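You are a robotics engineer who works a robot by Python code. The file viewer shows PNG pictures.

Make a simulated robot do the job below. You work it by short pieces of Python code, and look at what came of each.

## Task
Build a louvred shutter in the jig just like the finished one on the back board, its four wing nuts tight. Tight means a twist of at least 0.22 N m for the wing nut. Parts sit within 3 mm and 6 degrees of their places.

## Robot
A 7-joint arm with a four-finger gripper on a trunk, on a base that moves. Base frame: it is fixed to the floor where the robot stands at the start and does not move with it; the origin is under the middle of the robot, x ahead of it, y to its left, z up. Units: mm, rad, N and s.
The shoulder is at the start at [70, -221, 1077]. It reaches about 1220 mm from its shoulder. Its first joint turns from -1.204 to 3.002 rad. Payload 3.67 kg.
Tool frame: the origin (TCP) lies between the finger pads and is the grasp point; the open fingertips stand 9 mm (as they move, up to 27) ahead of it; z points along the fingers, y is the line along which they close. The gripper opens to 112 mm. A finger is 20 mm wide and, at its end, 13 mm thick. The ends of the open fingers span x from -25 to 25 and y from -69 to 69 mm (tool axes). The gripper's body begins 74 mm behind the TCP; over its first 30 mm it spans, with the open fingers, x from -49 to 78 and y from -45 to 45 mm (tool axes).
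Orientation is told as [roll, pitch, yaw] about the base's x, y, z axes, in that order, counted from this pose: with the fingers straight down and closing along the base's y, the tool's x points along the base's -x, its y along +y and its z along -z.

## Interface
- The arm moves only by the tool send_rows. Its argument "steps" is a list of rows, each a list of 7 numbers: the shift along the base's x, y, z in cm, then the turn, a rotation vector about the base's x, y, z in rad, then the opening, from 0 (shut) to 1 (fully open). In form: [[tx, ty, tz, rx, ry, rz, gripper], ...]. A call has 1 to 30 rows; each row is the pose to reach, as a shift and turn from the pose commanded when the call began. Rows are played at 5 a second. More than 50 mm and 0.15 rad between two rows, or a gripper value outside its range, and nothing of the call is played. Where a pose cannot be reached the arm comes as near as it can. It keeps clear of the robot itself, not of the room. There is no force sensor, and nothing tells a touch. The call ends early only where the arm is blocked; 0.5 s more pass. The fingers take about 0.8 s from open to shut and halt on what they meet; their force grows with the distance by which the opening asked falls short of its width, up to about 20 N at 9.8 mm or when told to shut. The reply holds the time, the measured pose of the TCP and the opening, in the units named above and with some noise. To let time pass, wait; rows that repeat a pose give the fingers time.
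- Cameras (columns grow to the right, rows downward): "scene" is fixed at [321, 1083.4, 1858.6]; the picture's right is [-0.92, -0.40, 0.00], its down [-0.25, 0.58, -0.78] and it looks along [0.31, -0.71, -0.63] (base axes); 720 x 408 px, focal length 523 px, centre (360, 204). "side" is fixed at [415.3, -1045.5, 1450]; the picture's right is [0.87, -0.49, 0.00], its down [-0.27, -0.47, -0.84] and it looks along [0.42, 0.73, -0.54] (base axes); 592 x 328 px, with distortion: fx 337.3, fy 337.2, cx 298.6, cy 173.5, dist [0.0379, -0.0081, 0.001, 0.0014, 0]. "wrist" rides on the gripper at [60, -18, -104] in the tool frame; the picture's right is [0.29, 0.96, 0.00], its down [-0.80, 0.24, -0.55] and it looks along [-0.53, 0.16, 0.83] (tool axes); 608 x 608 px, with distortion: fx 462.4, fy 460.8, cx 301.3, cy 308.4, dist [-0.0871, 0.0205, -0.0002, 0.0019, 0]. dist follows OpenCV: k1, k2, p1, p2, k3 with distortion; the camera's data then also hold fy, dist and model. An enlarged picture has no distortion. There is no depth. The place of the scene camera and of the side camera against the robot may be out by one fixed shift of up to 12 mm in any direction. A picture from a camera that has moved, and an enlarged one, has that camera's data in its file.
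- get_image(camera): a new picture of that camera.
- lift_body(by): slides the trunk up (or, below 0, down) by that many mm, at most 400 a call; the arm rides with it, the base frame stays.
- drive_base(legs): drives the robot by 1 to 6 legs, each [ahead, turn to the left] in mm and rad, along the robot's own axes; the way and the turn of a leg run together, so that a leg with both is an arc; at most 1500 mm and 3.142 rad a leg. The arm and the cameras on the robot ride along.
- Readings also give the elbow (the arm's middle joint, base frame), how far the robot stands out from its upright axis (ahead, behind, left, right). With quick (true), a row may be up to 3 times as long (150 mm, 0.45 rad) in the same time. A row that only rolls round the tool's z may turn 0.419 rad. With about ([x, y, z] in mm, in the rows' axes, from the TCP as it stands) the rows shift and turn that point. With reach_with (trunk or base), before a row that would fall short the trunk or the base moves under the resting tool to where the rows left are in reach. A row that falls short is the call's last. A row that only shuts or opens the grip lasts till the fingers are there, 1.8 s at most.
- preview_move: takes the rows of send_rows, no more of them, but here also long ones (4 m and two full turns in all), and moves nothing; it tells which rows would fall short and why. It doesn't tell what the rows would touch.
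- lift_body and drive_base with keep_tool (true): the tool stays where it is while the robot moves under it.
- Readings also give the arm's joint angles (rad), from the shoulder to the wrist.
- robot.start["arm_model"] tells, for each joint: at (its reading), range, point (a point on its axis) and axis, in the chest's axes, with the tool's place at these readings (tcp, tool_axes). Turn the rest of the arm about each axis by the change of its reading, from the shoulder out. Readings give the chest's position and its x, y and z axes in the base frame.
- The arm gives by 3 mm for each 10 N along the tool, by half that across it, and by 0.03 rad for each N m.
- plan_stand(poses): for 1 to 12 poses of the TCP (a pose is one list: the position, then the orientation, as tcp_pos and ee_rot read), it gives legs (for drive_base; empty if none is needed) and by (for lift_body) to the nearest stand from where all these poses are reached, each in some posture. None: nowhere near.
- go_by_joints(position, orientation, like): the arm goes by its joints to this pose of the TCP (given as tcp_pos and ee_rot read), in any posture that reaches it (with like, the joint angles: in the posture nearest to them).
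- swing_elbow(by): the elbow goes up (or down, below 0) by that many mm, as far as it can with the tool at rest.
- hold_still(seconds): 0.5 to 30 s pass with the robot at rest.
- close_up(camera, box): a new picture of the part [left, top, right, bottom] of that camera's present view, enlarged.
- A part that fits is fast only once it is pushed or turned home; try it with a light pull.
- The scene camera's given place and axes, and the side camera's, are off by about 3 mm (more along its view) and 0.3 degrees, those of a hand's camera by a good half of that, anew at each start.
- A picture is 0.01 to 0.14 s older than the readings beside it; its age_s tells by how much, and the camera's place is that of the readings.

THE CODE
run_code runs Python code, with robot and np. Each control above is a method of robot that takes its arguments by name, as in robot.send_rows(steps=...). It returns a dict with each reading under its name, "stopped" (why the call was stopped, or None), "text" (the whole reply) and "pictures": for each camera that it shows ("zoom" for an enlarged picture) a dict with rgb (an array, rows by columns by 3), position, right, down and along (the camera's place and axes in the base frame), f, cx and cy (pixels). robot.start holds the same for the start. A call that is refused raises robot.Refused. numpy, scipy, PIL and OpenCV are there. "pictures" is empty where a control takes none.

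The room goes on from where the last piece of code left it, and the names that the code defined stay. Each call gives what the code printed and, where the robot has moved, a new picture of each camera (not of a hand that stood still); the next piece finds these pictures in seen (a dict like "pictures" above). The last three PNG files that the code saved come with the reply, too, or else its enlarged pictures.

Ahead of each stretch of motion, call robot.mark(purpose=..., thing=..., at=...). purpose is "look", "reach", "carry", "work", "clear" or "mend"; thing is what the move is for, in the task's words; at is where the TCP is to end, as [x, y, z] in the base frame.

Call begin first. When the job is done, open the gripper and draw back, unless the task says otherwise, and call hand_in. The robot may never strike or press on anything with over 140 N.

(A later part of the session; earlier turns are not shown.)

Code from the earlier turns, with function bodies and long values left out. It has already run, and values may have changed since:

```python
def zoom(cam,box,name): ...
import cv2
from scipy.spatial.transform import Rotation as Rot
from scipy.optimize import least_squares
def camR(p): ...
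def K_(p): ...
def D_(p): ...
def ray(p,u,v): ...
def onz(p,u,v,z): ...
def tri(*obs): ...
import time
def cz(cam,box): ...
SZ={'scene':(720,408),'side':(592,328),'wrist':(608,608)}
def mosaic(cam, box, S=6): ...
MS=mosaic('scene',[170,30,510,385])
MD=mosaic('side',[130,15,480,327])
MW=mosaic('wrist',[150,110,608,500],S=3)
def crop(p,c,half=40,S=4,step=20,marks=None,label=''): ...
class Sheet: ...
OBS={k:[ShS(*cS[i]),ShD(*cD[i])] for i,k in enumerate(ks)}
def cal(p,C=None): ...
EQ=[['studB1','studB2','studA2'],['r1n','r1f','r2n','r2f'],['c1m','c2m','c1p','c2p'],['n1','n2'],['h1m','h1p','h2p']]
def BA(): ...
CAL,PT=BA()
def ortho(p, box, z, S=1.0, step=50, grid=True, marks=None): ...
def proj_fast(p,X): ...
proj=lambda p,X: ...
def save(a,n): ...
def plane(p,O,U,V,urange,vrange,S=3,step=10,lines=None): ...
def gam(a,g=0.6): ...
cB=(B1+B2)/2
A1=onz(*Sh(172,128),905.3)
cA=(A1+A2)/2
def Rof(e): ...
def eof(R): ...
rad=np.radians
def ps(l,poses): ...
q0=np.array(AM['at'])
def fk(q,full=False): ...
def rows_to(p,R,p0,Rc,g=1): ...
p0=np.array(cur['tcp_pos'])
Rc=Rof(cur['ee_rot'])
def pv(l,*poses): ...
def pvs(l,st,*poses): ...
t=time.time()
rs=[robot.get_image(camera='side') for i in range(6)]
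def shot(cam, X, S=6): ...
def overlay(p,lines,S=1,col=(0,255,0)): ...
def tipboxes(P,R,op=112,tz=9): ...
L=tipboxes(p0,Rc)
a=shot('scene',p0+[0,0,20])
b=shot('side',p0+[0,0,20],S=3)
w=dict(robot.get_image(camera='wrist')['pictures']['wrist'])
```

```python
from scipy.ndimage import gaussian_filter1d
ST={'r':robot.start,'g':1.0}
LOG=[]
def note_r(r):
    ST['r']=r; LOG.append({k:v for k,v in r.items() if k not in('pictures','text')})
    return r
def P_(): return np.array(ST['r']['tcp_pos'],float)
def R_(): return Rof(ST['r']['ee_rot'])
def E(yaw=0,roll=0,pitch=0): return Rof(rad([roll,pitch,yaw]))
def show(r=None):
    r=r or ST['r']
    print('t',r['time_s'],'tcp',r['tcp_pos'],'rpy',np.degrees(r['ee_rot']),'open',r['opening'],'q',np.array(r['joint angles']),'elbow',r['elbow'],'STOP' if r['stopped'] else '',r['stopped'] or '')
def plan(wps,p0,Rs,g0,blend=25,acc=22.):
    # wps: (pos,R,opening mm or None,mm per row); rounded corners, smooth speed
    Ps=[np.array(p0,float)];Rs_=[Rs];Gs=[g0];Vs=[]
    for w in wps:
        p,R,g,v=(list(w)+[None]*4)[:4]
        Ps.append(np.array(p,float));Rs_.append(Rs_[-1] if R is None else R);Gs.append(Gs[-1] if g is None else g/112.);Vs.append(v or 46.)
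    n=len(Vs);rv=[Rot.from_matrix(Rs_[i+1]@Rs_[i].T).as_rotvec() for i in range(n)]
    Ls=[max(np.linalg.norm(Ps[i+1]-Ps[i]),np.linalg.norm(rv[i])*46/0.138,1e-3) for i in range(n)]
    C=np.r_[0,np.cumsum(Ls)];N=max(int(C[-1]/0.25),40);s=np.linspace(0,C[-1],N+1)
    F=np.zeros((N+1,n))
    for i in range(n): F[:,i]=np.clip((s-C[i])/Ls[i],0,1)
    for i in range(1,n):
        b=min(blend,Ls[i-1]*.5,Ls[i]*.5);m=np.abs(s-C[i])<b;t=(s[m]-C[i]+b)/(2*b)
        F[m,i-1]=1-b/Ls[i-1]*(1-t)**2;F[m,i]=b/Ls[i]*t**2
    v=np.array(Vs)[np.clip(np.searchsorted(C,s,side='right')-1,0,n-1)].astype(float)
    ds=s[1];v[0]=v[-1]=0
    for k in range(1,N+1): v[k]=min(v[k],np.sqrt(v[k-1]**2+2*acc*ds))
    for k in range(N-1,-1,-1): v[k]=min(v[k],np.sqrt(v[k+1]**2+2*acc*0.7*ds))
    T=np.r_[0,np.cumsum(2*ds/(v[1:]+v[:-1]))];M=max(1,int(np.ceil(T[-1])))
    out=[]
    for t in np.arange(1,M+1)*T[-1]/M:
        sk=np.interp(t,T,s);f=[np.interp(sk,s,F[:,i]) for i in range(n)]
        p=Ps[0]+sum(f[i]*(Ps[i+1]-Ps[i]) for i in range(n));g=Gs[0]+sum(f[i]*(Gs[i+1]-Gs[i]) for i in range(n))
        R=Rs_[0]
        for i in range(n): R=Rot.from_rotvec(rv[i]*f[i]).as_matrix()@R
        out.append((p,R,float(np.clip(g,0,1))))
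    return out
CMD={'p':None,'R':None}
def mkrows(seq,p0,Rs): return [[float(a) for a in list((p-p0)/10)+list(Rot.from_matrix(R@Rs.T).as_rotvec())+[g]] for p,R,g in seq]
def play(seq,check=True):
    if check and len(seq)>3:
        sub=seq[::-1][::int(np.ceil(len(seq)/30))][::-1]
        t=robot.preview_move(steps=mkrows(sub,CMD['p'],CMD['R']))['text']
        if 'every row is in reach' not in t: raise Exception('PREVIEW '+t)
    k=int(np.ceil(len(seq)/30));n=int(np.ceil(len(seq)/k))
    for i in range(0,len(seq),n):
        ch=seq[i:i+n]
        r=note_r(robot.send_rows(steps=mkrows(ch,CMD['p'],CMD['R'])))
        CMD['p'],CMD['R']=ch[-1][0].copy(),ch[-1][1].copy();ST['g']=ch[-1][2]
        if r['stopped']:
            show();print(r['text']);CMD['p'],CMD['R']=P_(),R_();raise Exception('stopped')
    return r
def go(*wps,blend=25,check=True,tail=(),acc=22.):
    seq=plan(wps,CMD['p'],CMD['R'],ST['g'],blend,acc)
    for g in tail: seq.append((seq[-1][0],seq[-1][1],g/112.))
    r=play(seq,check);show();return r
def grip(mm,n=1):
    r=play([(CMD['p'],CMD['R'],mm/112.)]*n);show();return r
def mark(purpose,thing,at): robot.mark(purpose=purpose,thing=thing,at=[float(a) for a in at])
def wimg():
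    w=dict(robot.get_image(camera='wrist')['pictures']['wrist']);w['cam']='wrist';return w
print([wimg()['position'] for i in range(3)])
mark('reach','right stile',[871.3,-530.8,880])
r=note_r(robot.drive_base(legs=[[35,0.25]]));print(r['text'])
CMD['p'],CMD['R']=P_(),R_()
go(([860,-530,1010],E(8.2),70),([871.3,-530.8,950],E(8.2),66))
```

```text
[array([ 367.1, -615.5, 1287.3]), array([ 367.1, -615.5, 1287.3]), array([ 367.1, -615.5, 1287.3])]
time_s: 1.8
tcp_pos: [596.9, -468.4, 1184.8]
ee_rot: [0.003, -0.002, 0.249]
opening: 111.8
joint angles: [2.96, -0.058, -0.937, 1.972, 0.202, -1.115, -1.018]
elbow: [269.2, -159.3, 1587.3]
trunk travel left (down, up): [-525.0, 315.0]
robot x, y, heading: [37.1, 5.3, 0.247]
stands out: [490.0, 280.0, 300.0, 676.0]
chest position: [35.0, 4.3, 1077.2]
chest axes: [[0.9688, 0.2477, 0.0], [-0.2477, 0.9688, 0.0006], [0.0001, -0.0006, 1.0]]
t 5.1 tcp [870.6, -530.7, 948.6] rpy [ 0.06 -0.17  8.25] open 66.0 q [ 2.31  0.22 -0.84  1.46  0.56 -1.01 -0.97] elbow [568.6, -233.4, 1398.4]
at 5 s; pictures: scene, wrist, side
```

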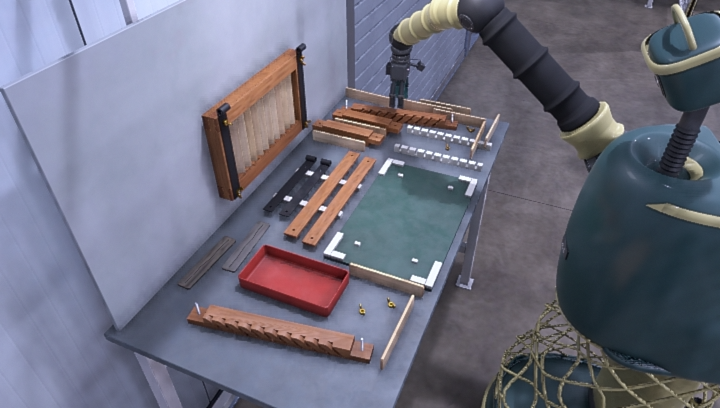

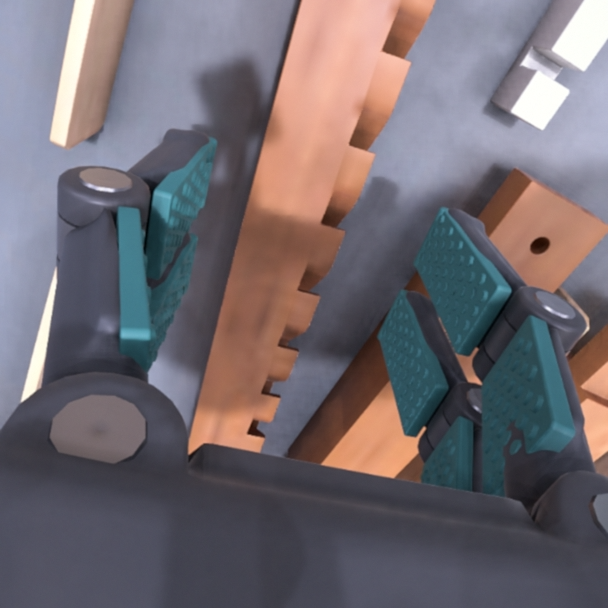

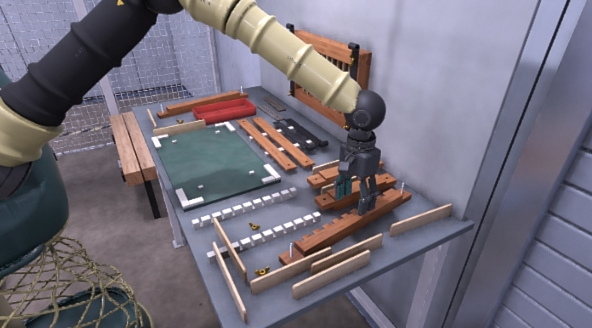

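```python
def Rz(a): return Rot.from_euler('z',a,degrees=True).as_matrix()
def tf(L,c,R): return [np.array(c)+np.array(l,float)@R.T for l in L]
def circ(x,y,z,r,n=16): a=np.linspace(0,2*np.pi,n+1);return np.stack([x+r*np.cos(a),y+r*np.sin(a),np.full(n+1,float(z))],1)
def stile_L(lean):
    L=[[[-176,20,36],[-176,-20,36],[176,-20,36],[176,20,36]]]
    for s in(1,-1):
        L+=[[[176*s,20,18],[220*s,20,18],[220*s,-20,18],[176*s,-20,18]],[[220*s,20,18],[220*s,20,0]],[[220*s,-20,18],[220*s,-20,0]],circ(198*s,0,57.3,2)]
    L+=[[[-220,20,0],[220,20,0],[220,-20,0],[-220,-20,0],[-220,20,0]]]
    for i in range(10):
        u=-144+32*i
        L+=[[[lean*(u-7.7),20,36],[lean*(u+8.8),20,36],[lean*(u+8.8),9.2,36],[lean*(u+24.3),9.2,36],[lean*(u+24.3),20,36]]]
    return L
def rail_L():
    L=[[[-89.5,21,44],[89.5,21,44],[89.5,-21,44],[-89.5,-21,44],[-89.5,21,44]]]
    for s in(1,-1): L+=[[[89.5*s,21,36],[130*s,21,36],[130*s,-21,36],[89.5*s,-21,36]],circ(110*s,0,36,3.6)]
    return L
def railpose(a,b):
    c=(a+b)/2;c[2]=848;return c,np.degrees(np.arctan2(*(b-a)[1::-1]))
c1,y1=railpose(PT['r1n'],PT['r1f']);c2,y2=railpose(PT['r2n'],PT['r2f']);print(c1,y1,c2,y2)
w=wimg();W1=w
L=tf(stile_L(-1),cB,Rz(8.18))+tf(rail_L(),c1,Rz(y1))
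for tz in(21,):
    T=tipboxes(P_(),R_(),66,tz)
save(overlay(w,L+T,S=1.8),'a.png')
a=shot('scene',P_());b=shot('side',P_())
save(np.hstack([gam(overlay(a,T))[:328,160:560],gam(overlay(b,T))]),'b.png')
```

```text
[ 956.67 -437.38  848.  ] -0.9451932725473312 [ 989.79 -342.14  848.  ] -1.3485163920459011
at 5 s; pictures: a.png, b.png
```

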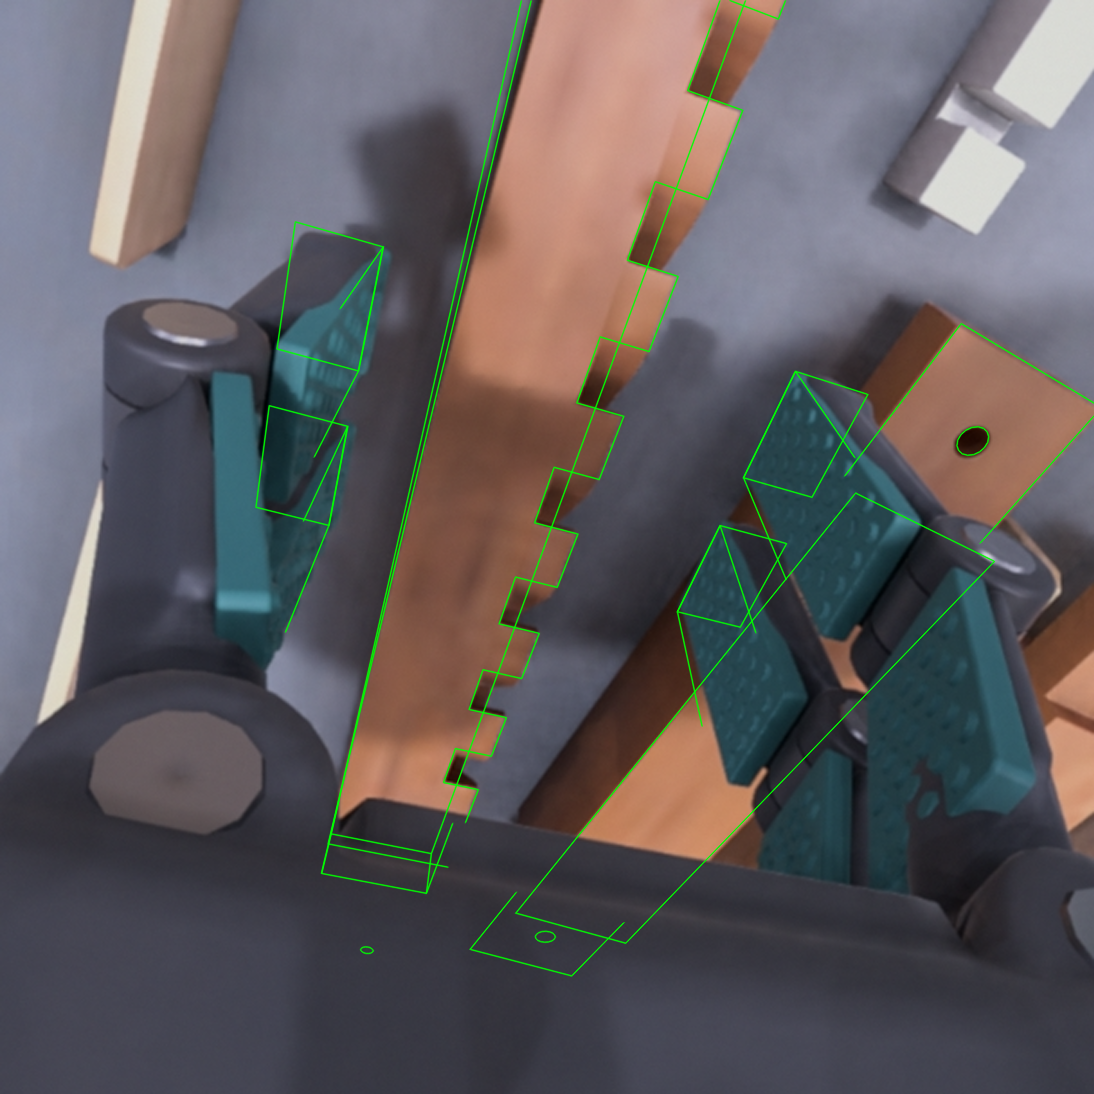

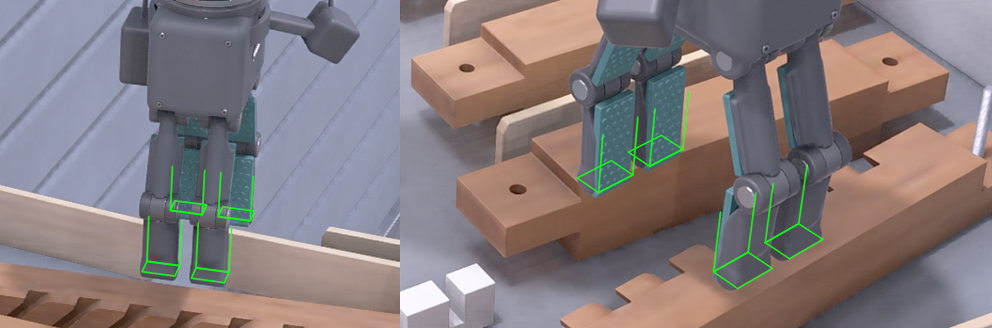

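```python
def sync(k=0.7):
    # take the measured pose as the one commanded (free air only)
    CMD['p']=CMD['p']+k*(P_()-CMD['p'])
    CMD['R']=Rot.from_rotvec(0.5*k*Rot.from_matrix(R_()@CMD['R'].T).as_rotvec()).as_matrix()@CMD['R']
sync()
go(([871.3,-530.8,880],E(8.2),56,30),tail=[0])
WG=wimg()
JC=np.array([654.3,-16.3,860.]);
mark('carry','right stile',[764.3,-16.3,892])
go(([871.3,-530.8,965],None,None,30),([800,-300,975],E(50)),([764.3,-16.3,950],E(90)),([764.3,-16.3,908],E(90),None,20),blend=45)
```

```text
t 6.9 tcp [872.1, -530.7, 881.1] rpy [0.17 0.29 8.42] open 40.1 q [ 2.25  0.26 -0.79  1.47  0.58 -0.93 -0.98] elbow [586.6, -245.2, 1366.8]  
t 11.3 tcp [765.2, -13.1, 910.0] rpy [ 0.11  0.17 90.18] open 40.1 q [ 2.56 -0.19 -0.1   1.92  0.34 -0.68 -1.57] elbow [438.1, -24.9, 1480.4]
at 11 s; pictures: scene, wrist, side
```

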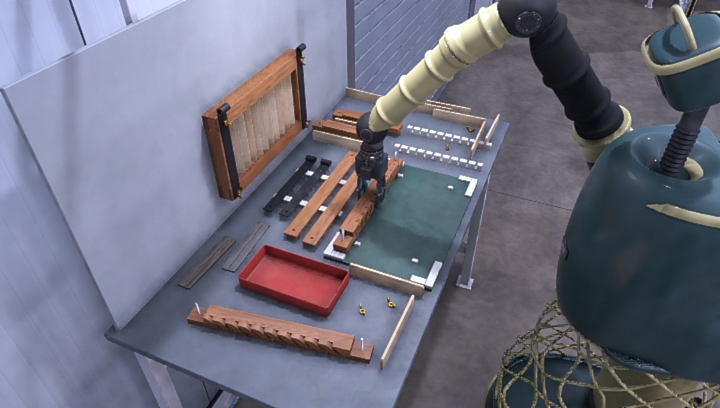

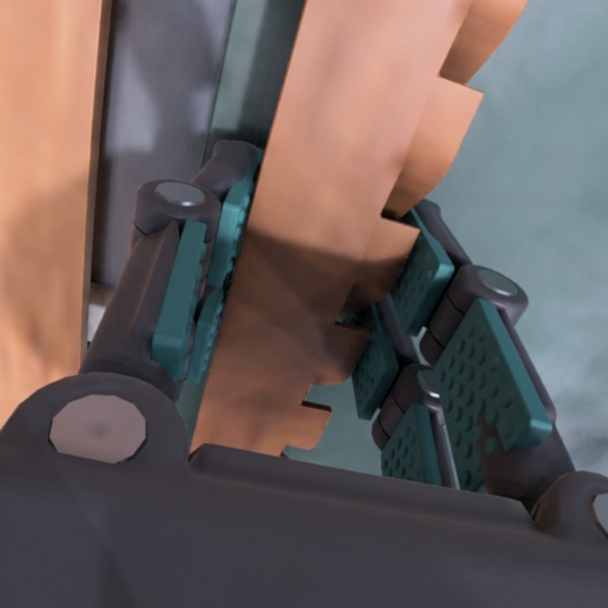

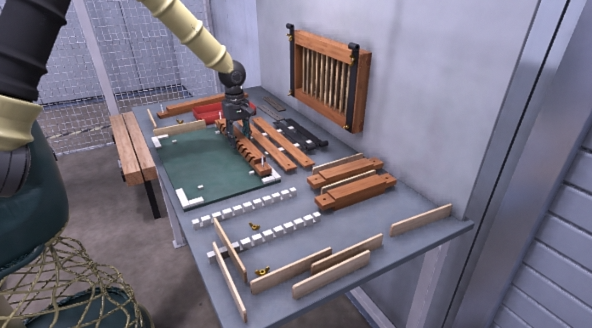

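```python
def look(pts,half=24,S=5,name='a.png',cams=('scene','side'),mark_=False,g=None):
    items=[]
    for c in cams:
        for l,X in pts:
            p=shot(c,X) if c!='wrist' else shot(c,X,S=3)
            if g: p['rgb']=gam(p['rgb'],g)
            items.append((cal(p),np.array(X,float),l+' '+c))
    return Sheet(items,len(pts),half=half,S=S,name=name,mark=mark_)
P=P_()
Sh=look([('-',P+[0,-198,25]),('+',P+[0,198,25])])
```

```text
at 11 s; pictures: a.png
```

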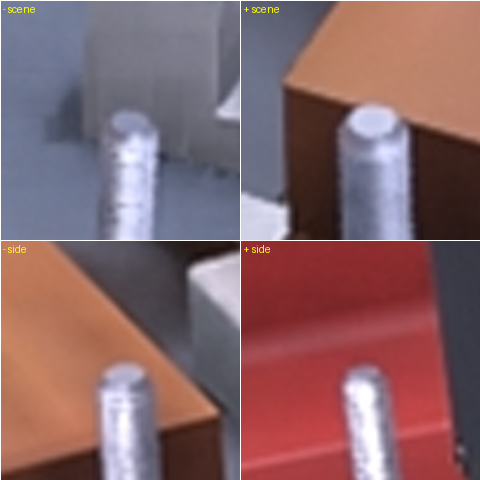

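```python
a,ea=tri(Sh(128,121),Sh(126,374));b,eb=tri(Sh(373,121),Sh(364,372))
print(a,ea,b,eb,(a+b)/2,np.linalg.norm(a-b),np.degrees(np.arctan2(*(b-a)[1::-1])))
```

```text
[ 765.   -212.65  934.17] [0.1, 0.1] [764.92 183.46 934.11] [0.2, 0.2] [764.96 -14.59 934.14] 396.104945619338 90.01149942067451
at 11 s; pictures: none, as the robot has not moved
```

```python
def rel(d): return CMD['p']+np.array(d,float)
go((rel([-0.7,-1.7,-4]),None,None,6),(rel([-0.7,-1.7,-17.5]),None,None,6),blend=2)
P=P_()
Sh=look([('-',[764.3,-214.3,917.3]),('+',[764.3,181.7,917.3])],mark_=True)
```

```text
t 12.3 tcp [764.6, -17.3, 892.4] rpy [ 0.11  0.17 90.18] open 40.1 q [ 2.54 -0.18 -0.1   1.93  0.34 -0.65 -1.57] elbow [446.9, -25.7, 1475.2]
at 12 s; pictures: scene, wrist, side, a.png
```

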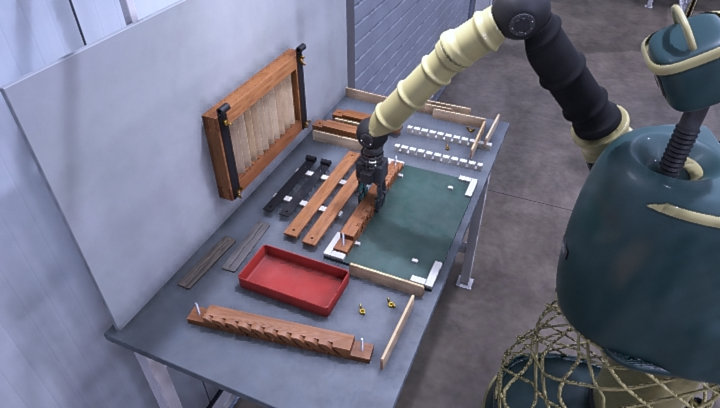

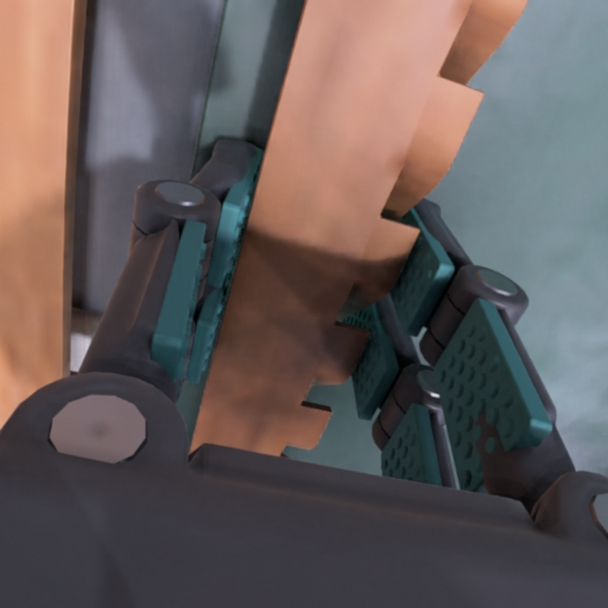

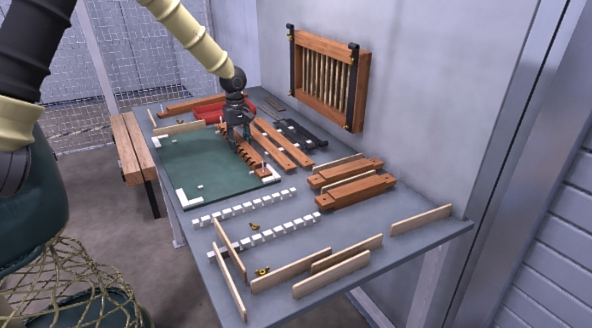

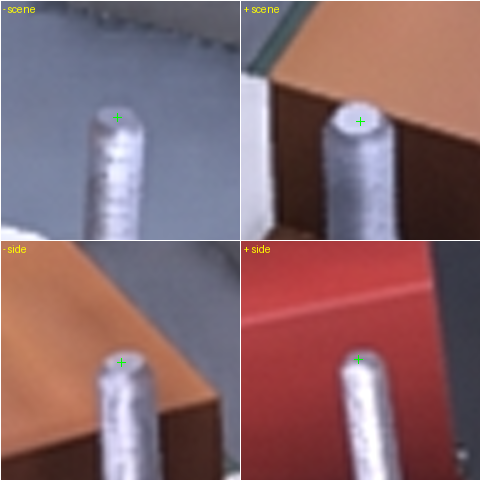

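```python
CMD['p']=CMD['p']+[0.6,1.0,1.15]
RES=[]
mark('clear','right stile',[764.3,-16.3,970])
grip(56)
mark('reach','left stile',[787.9,487.2,880])
go((rel([0,0,85]),None,60,35),([787.9,470,980],E(8.85),64),([787.9,487.2,935],E(8.85),62,30),blend=40)
RES.append(P_()-CMD['p']);print(RES)
w=wimg();W2=w
save(overlay(w,tf(stile_L(1),cA,Rz(8.85))+tipboxes(P_(),R_(),62,23.5),S=1.5),'a.png')
```

```text
t 13.0 tcp [763.8, -16.1, 891.6] rpy [ 0.11  0.17 90.07] open 55.9 q [ 2.53 -0.18 -0.1   1.93  0.34 -0.65 -1.57] elbow [450.1, -24.0, 1479.4]  
t 16.8 tcp [787.6, 487.2, 935.9] rpy [-0.11  0.11  8.88] open 62.7 q [ 2.08 -0.34  0.65  0.91 -0.44 -1.23  0.86] elbow [531.5, 102.0, 1290.8]  
[array([-0.3,  0. ,  0.9])]
at 17 s; pictures: scene, wrist, side, a.png
```

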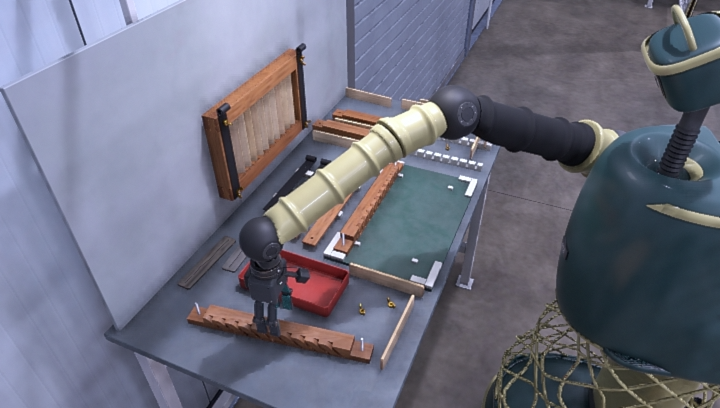

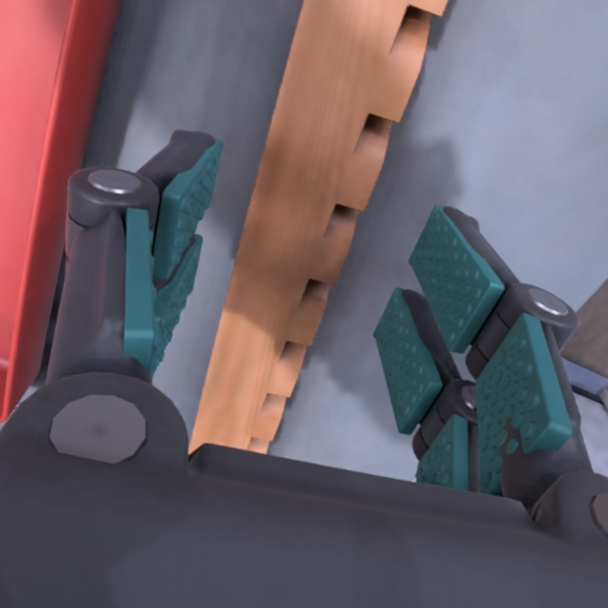

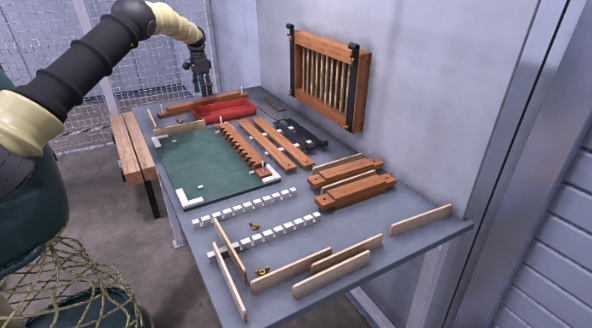

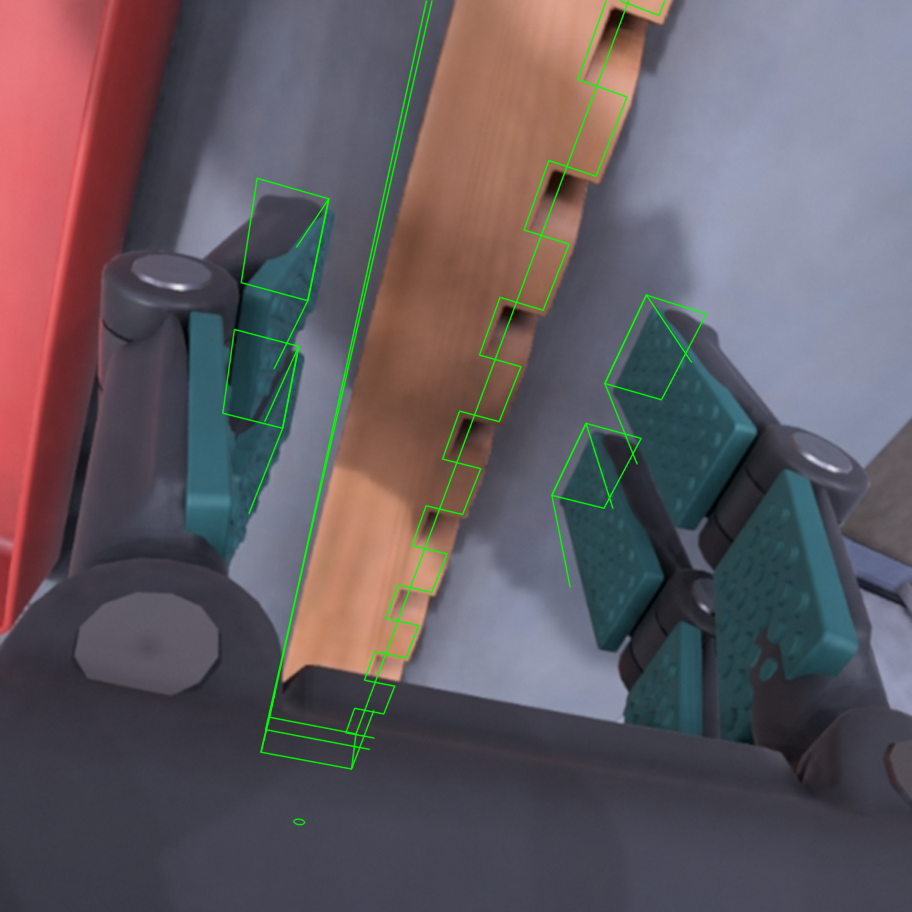

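```python
def toolpose(w):
    # tool pose implied by a wrist picture's own data
    Rn=np.array([[0.2877,0.9577,0],[-0.7964,0.2391,-0.5555],[-0.532,0.16,0.8315]])
    return Rn
r0=robot.start
for w,r in((r0['pictures']['wrist'],r0),(W1,LOG[1]),(W2,LOG[-1])):
    R=Rof(r['ee_rot']);print((w['position']-np.array(r['tcp_pos']))@R,(camR(w)@R).round(4).tolist())
w0=dict(r0['pictures']['wrist']);w0['cam']='wrist'
def cropbig(w,box,S):
    return cv2.resize(w['rgb'][box[1]:box[3],box[0]:box[2]],None,fx=S,fy=S,interpolation=cv2.INTER_CUBIC)
a=cz('wrist',[130,110,300,280]);b=cz('wrist',[360,190,530,360]);c=cz('wrist',[260,0,460,200]);d=cz('wrist',[200,190,400,390])
for p in(a,b,c,d):p['cam']='wrist'
W2z=[a,b,c,d]
save(np.vstack([np.hstack([gam(a['rgb']),gam(b['rgb'])]),np.hstack([c['rgb'],d['rgb']])]),'a.png')
```

```text
[  59.11  -17.74 -102.82] [[0.2867, 0.958, -0.0007], [-0.7977, 0.2383, -0.5539], [-0.5305, 0.1594, 0.8326]]
[  59.09  -18.57 -102.7 ] [[0.2896, 0.9572, 0.0005], [-0.797, 0.2414, -0.5536], [-0.53, 0.1599, 0.8328]]
[  58.31  -17.75 -103.45] [[0.2893, 0.9572, -0.0007], [-0.797, 0.2405, -0.554], [-0.5301, 0.1608, 0.8325]]
at 17 s; pictures: a.png
```

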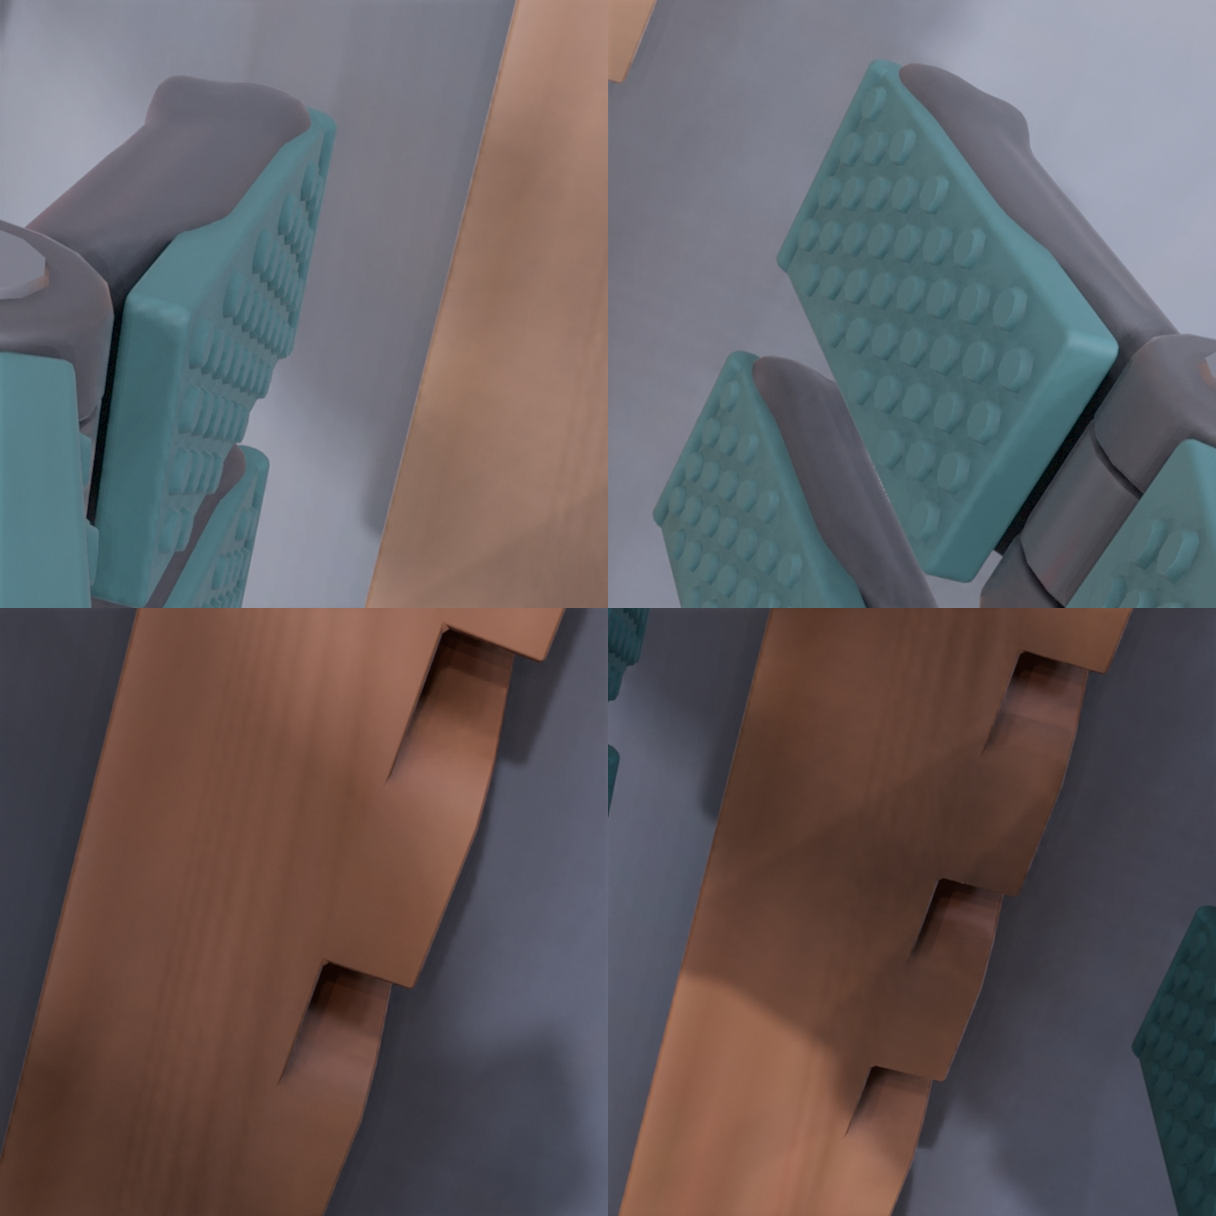

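```python
def stB(u,n,z=36): return cB+Rz(8.18)@np.array([u,n,z])
def stA(u,n,z=36): return cA+Rz(8.85)@np.array([u,n,z])
items=[(cal(W1),stB(u,20),'%d'%u) for u in(-56.8,-24.8,7.2,39.2,71.2)]+[(cal(W1),PT['r1n'],'hole')]
items+=[(cal(WG),stB(u,20),'%d'%u) for u in(-56.8,-24.8,7.2,39.2)]+[(cal(WG),stB(u,9.2),'%d'%u) for u in(-56.8,-24.8)]
Sh=Sheet(items,6,half=18,S=6,name='a.png')
```

```text
at 17 s; pictures: a.png
```

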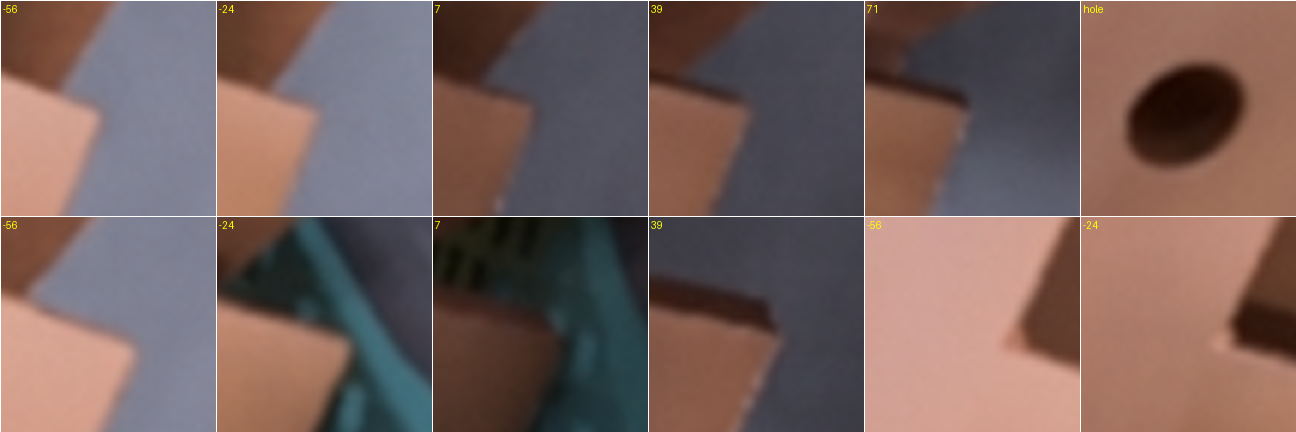

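```python
def raw(o,P): return (P,o[1],o[2])
RM=np.array([[0.2885,0.9575,0.],[-0.7972,0.2401,-0.5538],[-0.5302,0.160,0.8326]]);U_,_,V_=np.linalg.svd(RM);RM=U_@V_
TM=np.array([58.8,-18.,-103.])
def tool_of(w):
    R=camR(w).T@RM; return np.array(w['position'])-R@TM,R
def intool(w):
    q=dict(w);q['position']=TM;q['right'],q['down'],q['along']=RM;return q
OBS['studA1']=[(MS,)+tuple(proj(cal(MS),A1)[0])]
OBS['r1n'].append(raw(Sh(1186,115),W1))
EQ[0].append('studA1')
a,b,c,d=W2z
XO=[] # (picture,u,v,kind,local,sigma px,group)
for u,cl in zip((-56.8,-24.8,7.2,39.2,71.2),((103,113),(320,112),(536,106),(752,108),(970,108))): XO.append(raw(Sh(*cl),W1)+('B',(u,20,36),0.7,1))
for P,(x,y),u,n in((c,(545,660-608),-71.2,20),(c,(445,626-608),-71.2,9.2),(c,(414,988-608),-39.2,20),(c,(325,960-608),-39.2,9.2),(d,(1019-608,895-608),-7.2,20),(d,(941-608,878-608),-7.2,9.2),(d,(946-608,1081-608),24.8,20),(d,(872-608,1066-608),24.8,9.2)):
    XO.append((P,x,y,'A',(u,n,36),2.,2))
for P,(x,y),fx,sy in((a,(337,115),25,-1),(a,(292,356),5,-1),(a,(270,452),-5,-1),(b,(872-608,58),25,1),(b,(776-608,262),5,1),(b,(728-608,350),-5,1),(b,(652-608,517),-25,1)):
    XO.append((intool(P),x,y,'F',(fx,sy,62.3,0),4.,0))
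for (x,y),fx in(((1153,440),25),((1041,612),5),((991,687),-5),((904,827),-25)): XO.append((intool(MW),x,y,'F',(fx,1,112,1),4.,0))
for (x,y),fx in(((113,127),25),((109,203),5),((105,236),-5)): XO.append((intool(w0),x,y,'F',(fx,-1,112,1),1.5,0))
def BA2():
    names=list(OBS); X0=np.array([PT.get(k,A1) for k in names]);NG=3
    def unp(x): return {'scene':x[:6],'side':x[6:12],'wrist':x[12:18]},x[18:22],x[22:22+6*NG].reshape(-1,6),x[22+6*NG:].reshape(-1,3)
    def wn(p,C,g,G):
        C2=dict(C);C2['wrist']=C['wrist']+G[g];return cal(p,C2)
    def res(x,det=False):
        C,ex,G,X=unp(x); r=[];D=dict(zip(names,X))
        for k,P in zip(names,X):
            for p,u,v in OBS[k]:
                q=wn(p,C,1 if p is W1 else 0,G) if p['cam']=='wrist' else cal(p,C)
                r+=list((proj(q,P)[0]-[u,v])/0.6)
        rx=[]
        for p,u,v,k,l,s,g in XO:
            if k=='F': P=[l[0]+np.sign(l[0])*ex[3]*(1 if abs(l[0])>10 else -1),l[1]*(l[2]/2+ex[2]),ex[l[3]]];q=cal(p,C)
            else:
                s1,s2=D['stud%s1'%k],D['stud%s2'%k];uu=(s2-s1)/np.linalg.norm(s2-s1);nn=np.cross([0,0,1],uu)
                P=(s1+s2)/2+l[0]*uu+l[1]*nn+[0,0,l[2]-57.3];q=wn(p,C,g,G)
            rx+=list((proj(q,P)[0]-[u,v])/s)
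        if det: print(np.array(rx))
        r+=rx
        for g in EQ:
            z=np.array([D[k][2] for k in g]); r+=list((z-z.mean())/0.2)
        r+=[(np.linalg.norm(D['stud%s1'%k]-D['stud%s2'%k])-396)/.2 for k in'AB']
        for c,st,sr in(('scene',7,.005),('side',7,.005),('wrist',1.5,.003)):
            r+=list(C[c][:3]/st)+list(C[c][3:]/sr)
        r+=list((G[:,:3]/0.3).ravel())+list((G[:,3:]/0.001).ravel())+[(ex[1]-9)/0.7,ex[2]/0.5,ex[3]/0.4]
        return np.array(r)
    x0=np.r_[CAL['scene'],CAL['side'],CAL['wrist'],22,9,0,0,np.zeros(6*NG),X0.ravel()]
    s=least_squares(res,x0,x_scale=np.r_[[1,1,1,1e-3,1e-3,1e-3]*3,np.ones(4),[1,1,1,1e-3,1e-3,1e-3]*NG,np.ones(X0.size)])
    C,ex,G,X=unp(s.x); print('cost',s.cost,len(s.fun),'ex',ex);res(s.x,True)
    for c in C: print(c,C[c][:3],np.degrees(C[c][3:]))
    print(G[:,:3],np.degrees(G[:,3:]))
    return C,dict(zip(names,X))
C2,PT2=BA2()
for k in PT2: print(k,PT2[k],PT2[k]-PT.get(k,A1))
print(tool_of(W2)[0],CMD['p'],tool_of(W1)[0],tool_of(WG)[0])
```

```text
cost 6157.881464260178 190 ex [22.81  8.98 -0.22  0.06]
[  7.49 -18.32   1.28  -2.6   -2.84   7.61  -5.67  12.84  -6.52  15.53  10.11   0.42  -6.08  -8.21  -9.74  44.73 -22.76  40.3   21.47 -37.55   6.67 -43.73
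   6.44  -4.79  -4.73  -8.72   0.5    0.2   -0.1    0.05   0.3    1.98   1.23  -1.25  -0.34  -0.54   0.52  -0.02  -0.83  -0.61   0.51  -0.74   0.05  -0.59
   0.23  -0.67  -0.41  -1.72  -0.41   0.18  -1.75   1.    -0.61   1.13]
scene [ -5.   -29.41  -7.59] [-0.88  0.12  0.2 ]
side [-5.92 -1.85  3.36] [ 0.62  0.58 -0.13]
wrist [-2.1  -4.28 -1.28] [-1.49  0.2   0.15]
[[-1.1   1.04 -0.83]
 [ 1.59  4.19 -7.01]
 [-0.43 -5.1   7.99]] [[-0.32 -0.22 -0.1 ]
 [-0.54  0.23  0.17]
 [ 0.65  0.02  0.01]]
studB1 [ 672.6  -562.58  928.76] [-2.89 -3.6  23.47]
studB2 [1064.23 -504.77  928.76] [-2.89 -2.08 23.46]
r1n [ 844.7  -441.61  906.97] [-1.91 -6.04 23.04]
r1f [1063.86 -442.86  907.51] [-2.88 -3.66 23.59]
r2n [ 878.34 -344.83  907.5 ] [-1.49 -5.28 23.56]
r2f [1097.44 -349.16  907.64] [-2.3  -4.43 23.73]
c1m [ 856.34 -217.25  896.18] [-0.1  -7.67 24.15]
c2m [ 917.62 -225.7   896.3 ] [-0.83 -6.13 24.28]
c1p [859.11 177.27 896.47] [ 2.45 -9.26 24.4 ]
c2p [920.94 167.51 896.57] [ 2.15 -8.96 24.5 ]
n1 [ 602.13 -561.57  879.83] [-0.61 -3.31 23.49]
n2 [ 646.43 -419.69  879.91] [-0.25 -6.81 23.52]
studA2 [986.81 508.57 932.81] [ 3.17 -9.08 27.56]
h1m [ 978.15 -115.27  893.03] [-0.38 -6.66 24.93]
h1p [979.88 103.42 893.2 ] [ 1.26 -8.16 25.08]
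h2p [1033.62  103.46  893.27] [ 1.03 -7.99 25.15]
studA1 [595.35 448.38 932.4 ] [ 3.25 -8.3  27.1 ]
[788.01 487.63 936.36] [787.9 487.2 935. ] [ 870.37 -531.32  948.28] [ 871.05 -531.19  881.62]
at 17 s; pictures: none, as the robot has not moved
```

```python
XO=[(p,u,v,k,((l[0]+32,)+tuple(l[1:]) if p is d else l),s,g) for p,u,v,k,l,s,g in XO]
XO+= [(d,1104-608,673-608,'A',(-7.2,20,36),2.,2),(d,1023-608,651-608,'A',(-7.2,9.2,36),2.,2)]
C2,PT2=BA2()
for k in PT2: print(k,PT2[k],PT2[k]-PT.get(k,A1))
```

```text
cost 16.943698541148436 194 ex [23.77  9.13  0.25  0.09]
[ 0.21 -0.46  0.32 -0.16  0.15  0.56 -0.37  0.42 -0.02  0.5  -0.14  1.4  -0.06 -0.69  0.27  0.59 -0.1  -0.35 -0.14  0.92 -0.61 -1.03 -0.47  0.26  0.15 -0.98
  0.44  0.26 -0.15 -0.53  0.24  1.12  0.38 -0.69 -0.55 -0.19  0.61  0.23 -0.44 -0.11 -0.27 -0.29 -0.11  0.11  0.36  0.12  0.01 -0.43  0.54 -0.2  -1.23  0.21
 -0.27  0.17  1.79  0.52 -0.82 -1.2 ]
scene [-3.83  7.33  1.18] [-0.38  0.02  0.11]
side [1.62 6.24 5.36] [0.1  0.07 0.08]
wrist [-1.4  -1.11 -2.24] [-0.12 -0.04 -0.03]
[[-0.01  0.01 -0.06]
 [ 0.03  0.12 -0.09]
 [-0.02 -0.12  0.13]] [[-0.02  0.01 -0.01]
 [-0.02 -0.   -0.  ]
 [ 0.02 -0.01  0.02]]
studB1 [ 674.56 -560.89  905.75] [-0.92 -1.9   0.45]
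studB2 [1066.56 -504.77  905.7 ] [-0.56 -2.08  0.41]
r1n [ 845.98 -437.27  884.33] [-0.62 -1.7   0.41]
r1f [1066.23 -441.12  884.3 ] [-0.5  -1.92  0.38]
r2n [ 879.28 -341.17  884.32] [-0.55 -1.61  0.37]
r2f [1099.33 -346.51  884.29] [-0.41 -1.78  0.37]
c1m [ 855.97 -210.98  872.36] [-0.47 -1.4   0.32]
c2m [ 918.02 -220.98  872.35] [-0.43 -1.41  0.33]
c1p [856.43 185.92 872.41] [-0.23 -0.61  0.35]
c2p [918.59 175.78 872.41] [-0.2  -0.69  0.34]
n1 [ 601.74 -560.12  856.75] [-0.99 -1.86  0.41]
n2 [ 645.82 -414.57  856.77] [-0.86 -1.69  0.38]
studA2 [983.5  517.42 905.79] [-0.14 -0.23  0.54]
h1m [ 978.21 -109.86  868.41] [-0.32 -1.25  0.31]
h1p [978.42 110.72 868.44] [-0.2  -0.86  0.32]
h2p [1032.41  110.53  868.44] [-0.18 -0.92  0.32]
studA1 [592.18 456.61 905.75] [ 0.07 -0.07  0.45]
at 17 s; pictures: none, as the robot has not moved
```

```python
CAL,PT=C2,PT2
ZT=848.4
Sh=look([('-',[763.8,-215.3,917.7]),('+',[764,181,917.7])],mark_=True,name='b.png')
def TP():
    return tool_of(wimg())
def resid():
    p,R=TP();print('cam-tool',p,np.degrees(eof(R)),'res',p-CMD['p'],np.degrees(Rot.from_matrix(R@CMD['R'].T).as_rotvec()));return p,R
go(([787.8,486.8,879.5],E(8.83),54,30),tail=[0])
resid()
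mark('carry','left stile',[544,-17.3,892])
go(([787.8,486.8,975],None,None,30),([640,200,985],E(-50)),([544,-17.3,960],E(-90)),([544,-17.3,907],E(-90),None,20),blend=45)
P,_=resid()
Sh2=look([('-',P+[0,-198,25]),('+',P+[0,198,25])])
```

```text
t 19.2 tcp [786.7, 485.6, 880.4] rpy [-0.29  0.17  9.05] open 39.8 q [ 2.02 -0.33  0.66  0.93 -0.5  -1.17  0.89] elbow [547.0, 105.7, 1260.6]  
cam-tool [786.93 486.58 879.5 ] [-0.37  0.19  9.01] res [-0.87 -0.22 -0.  ] [-0.39  0.13  0.18]
t 23.9 tcp [542.2, -18.5, 905.1] rpy [  0.     0.46 -89.84] open 39.8 q [ 2.81 -0.03  0.18  2.41 -0.07 -0.39  2.06] elbow [347.4, -121.2, 1559.1]  
cam-tool [543.32 -15.97 906.7 ] [  0.04   0.31 -89.77] res [-0.68  1.33 -0.3 ] [ 0.31 -0.04  0.23]
at 24 s; pictures: scene, wrist, side, b.png, a.png
```

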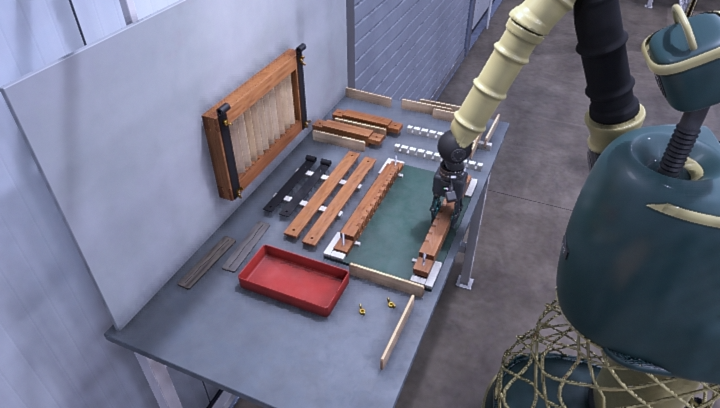

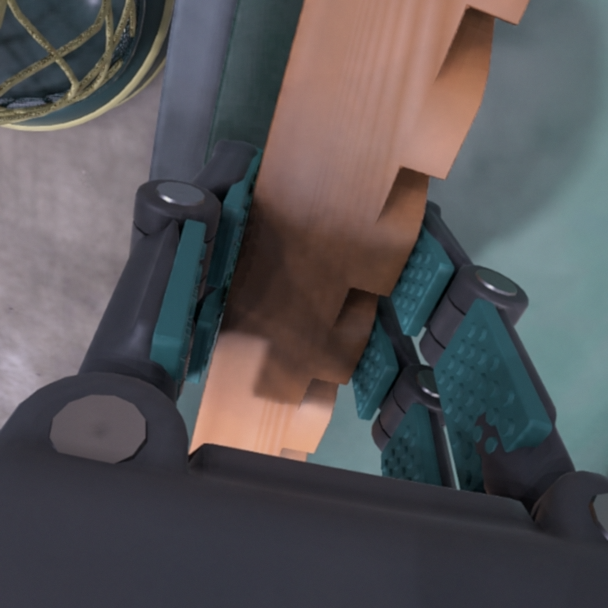

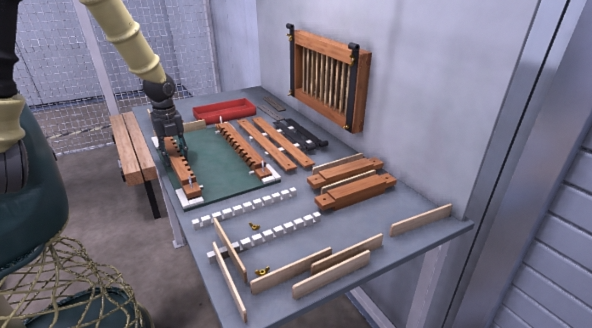

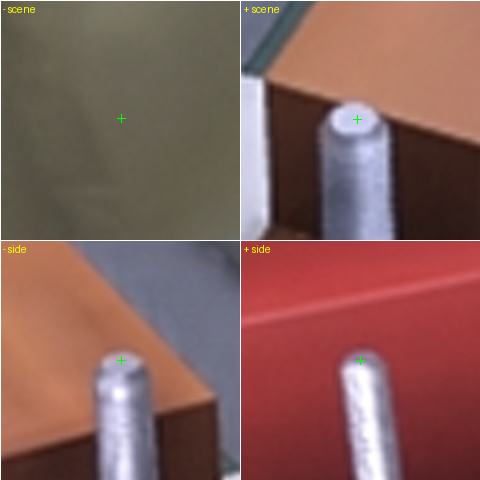

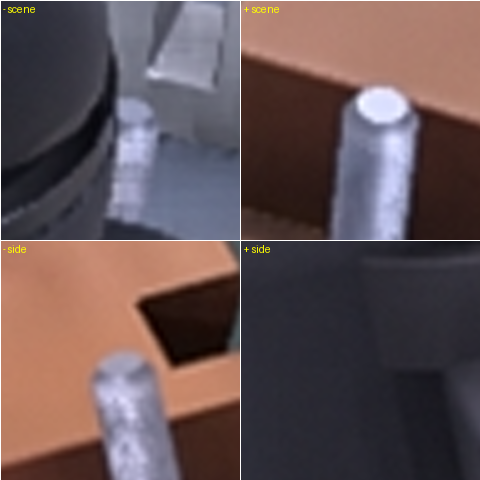

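```python
a,ea=tri(Sh2(133,108),Sh2(123,364))
o,dd=ray(*Sh2(382,103))
from scipy.optimize import brentq
t=brentq(lambda t:np.linalg.norm(o+t*dd-a)-396.6,1000,1500);b=o+t*dd
print(a,ea,b,onz(*Sh2(382,103),a[2]),(a+b)/2,np.degrees(np.arctan2(*(b-a)[1::-1])))
print('seated',tri(Sh(354,118),Sh(362,358)),onz(*Sh(123,360),917.7))
rows=[]
for M in(MS,MD):
    rows.append(np.hstack([ortho(M,bb,869.9,S=5,step=10,marks=[(xx,yy) for xx in(523.3,564.3,743.3,784.3) for yy in(-238,203.3,-186,152)]) for bb in((730,795,-245,-180),(515,580,-245,-180),(730,795,145,210),(515,580,145,210))]))
save(np.vstack(rows),'a.png')
```

```text
[ 542.97 -215.81  932.17] [0.2, 0.2] [541.86 180.79 932.82] [542.01 180.14 932.17] [542.41 -17.51 932.49] 90.16015346728817
seated (array([764.28, 181.1 , 917.9 ]), [0.0, 0.0]) [ 764.01 -215.25  917.7 ]
at 24 s; pictures: a.png
```

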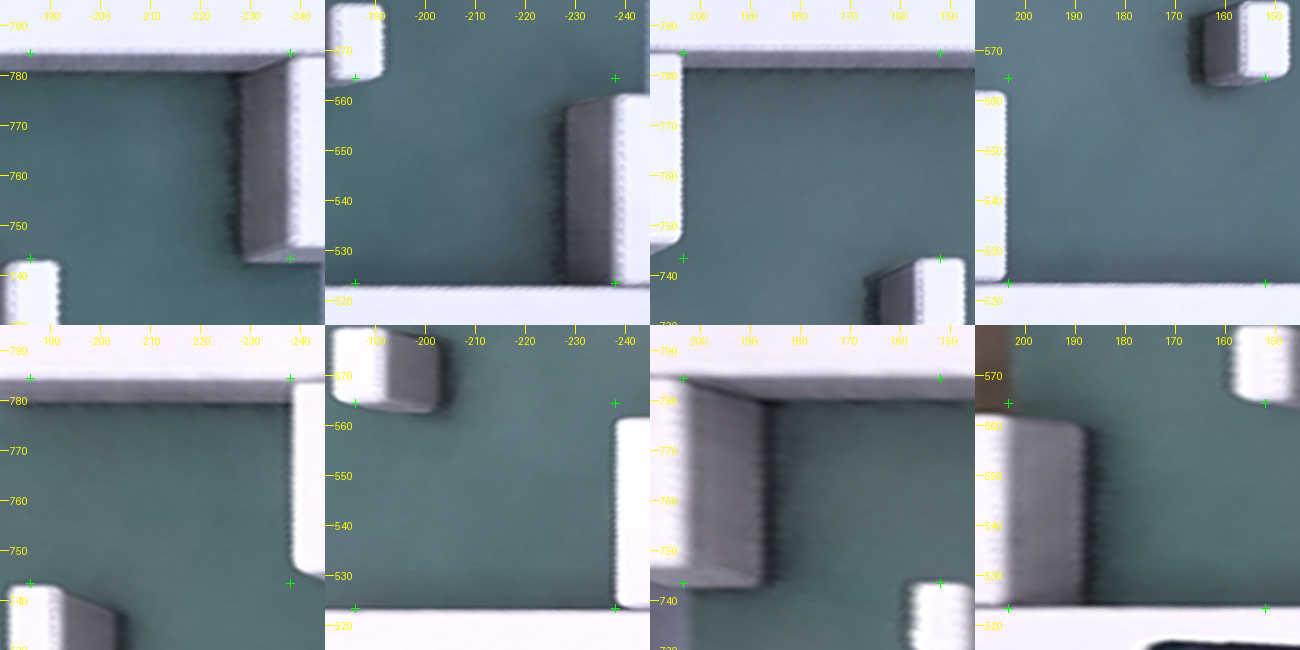

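```python
Rn=Rz(-0.22)@CMD['R']
go((rel([1.3,0.3,-3]),Rn,None,5),(rel([1.3,0.3,-15.4]),None,None,6),blend=2)
resid()
Sh=look([('-',[543.5,-215.5,917.7]),('+',[544,181,917.7])],mark_=True)
```

```text
t 24.9 tcp [545.6, -17.5, 898.0] rpy [  0.06   0.57 -90.24] open 39.8 q [ 2.79 -0.03  0.17  2.41 -0.06 -0.37  2.06] elbow [361.0, -117.2, 1552.0]  
cam-tool [545.69 -15.97 898.25] [  0.14   0.58 -90.36] res [0.39 1.03 6.65] [ 0.58 -0.14 -0.14]
at 25 s; pictures: scene, wrist, side, a.png
```

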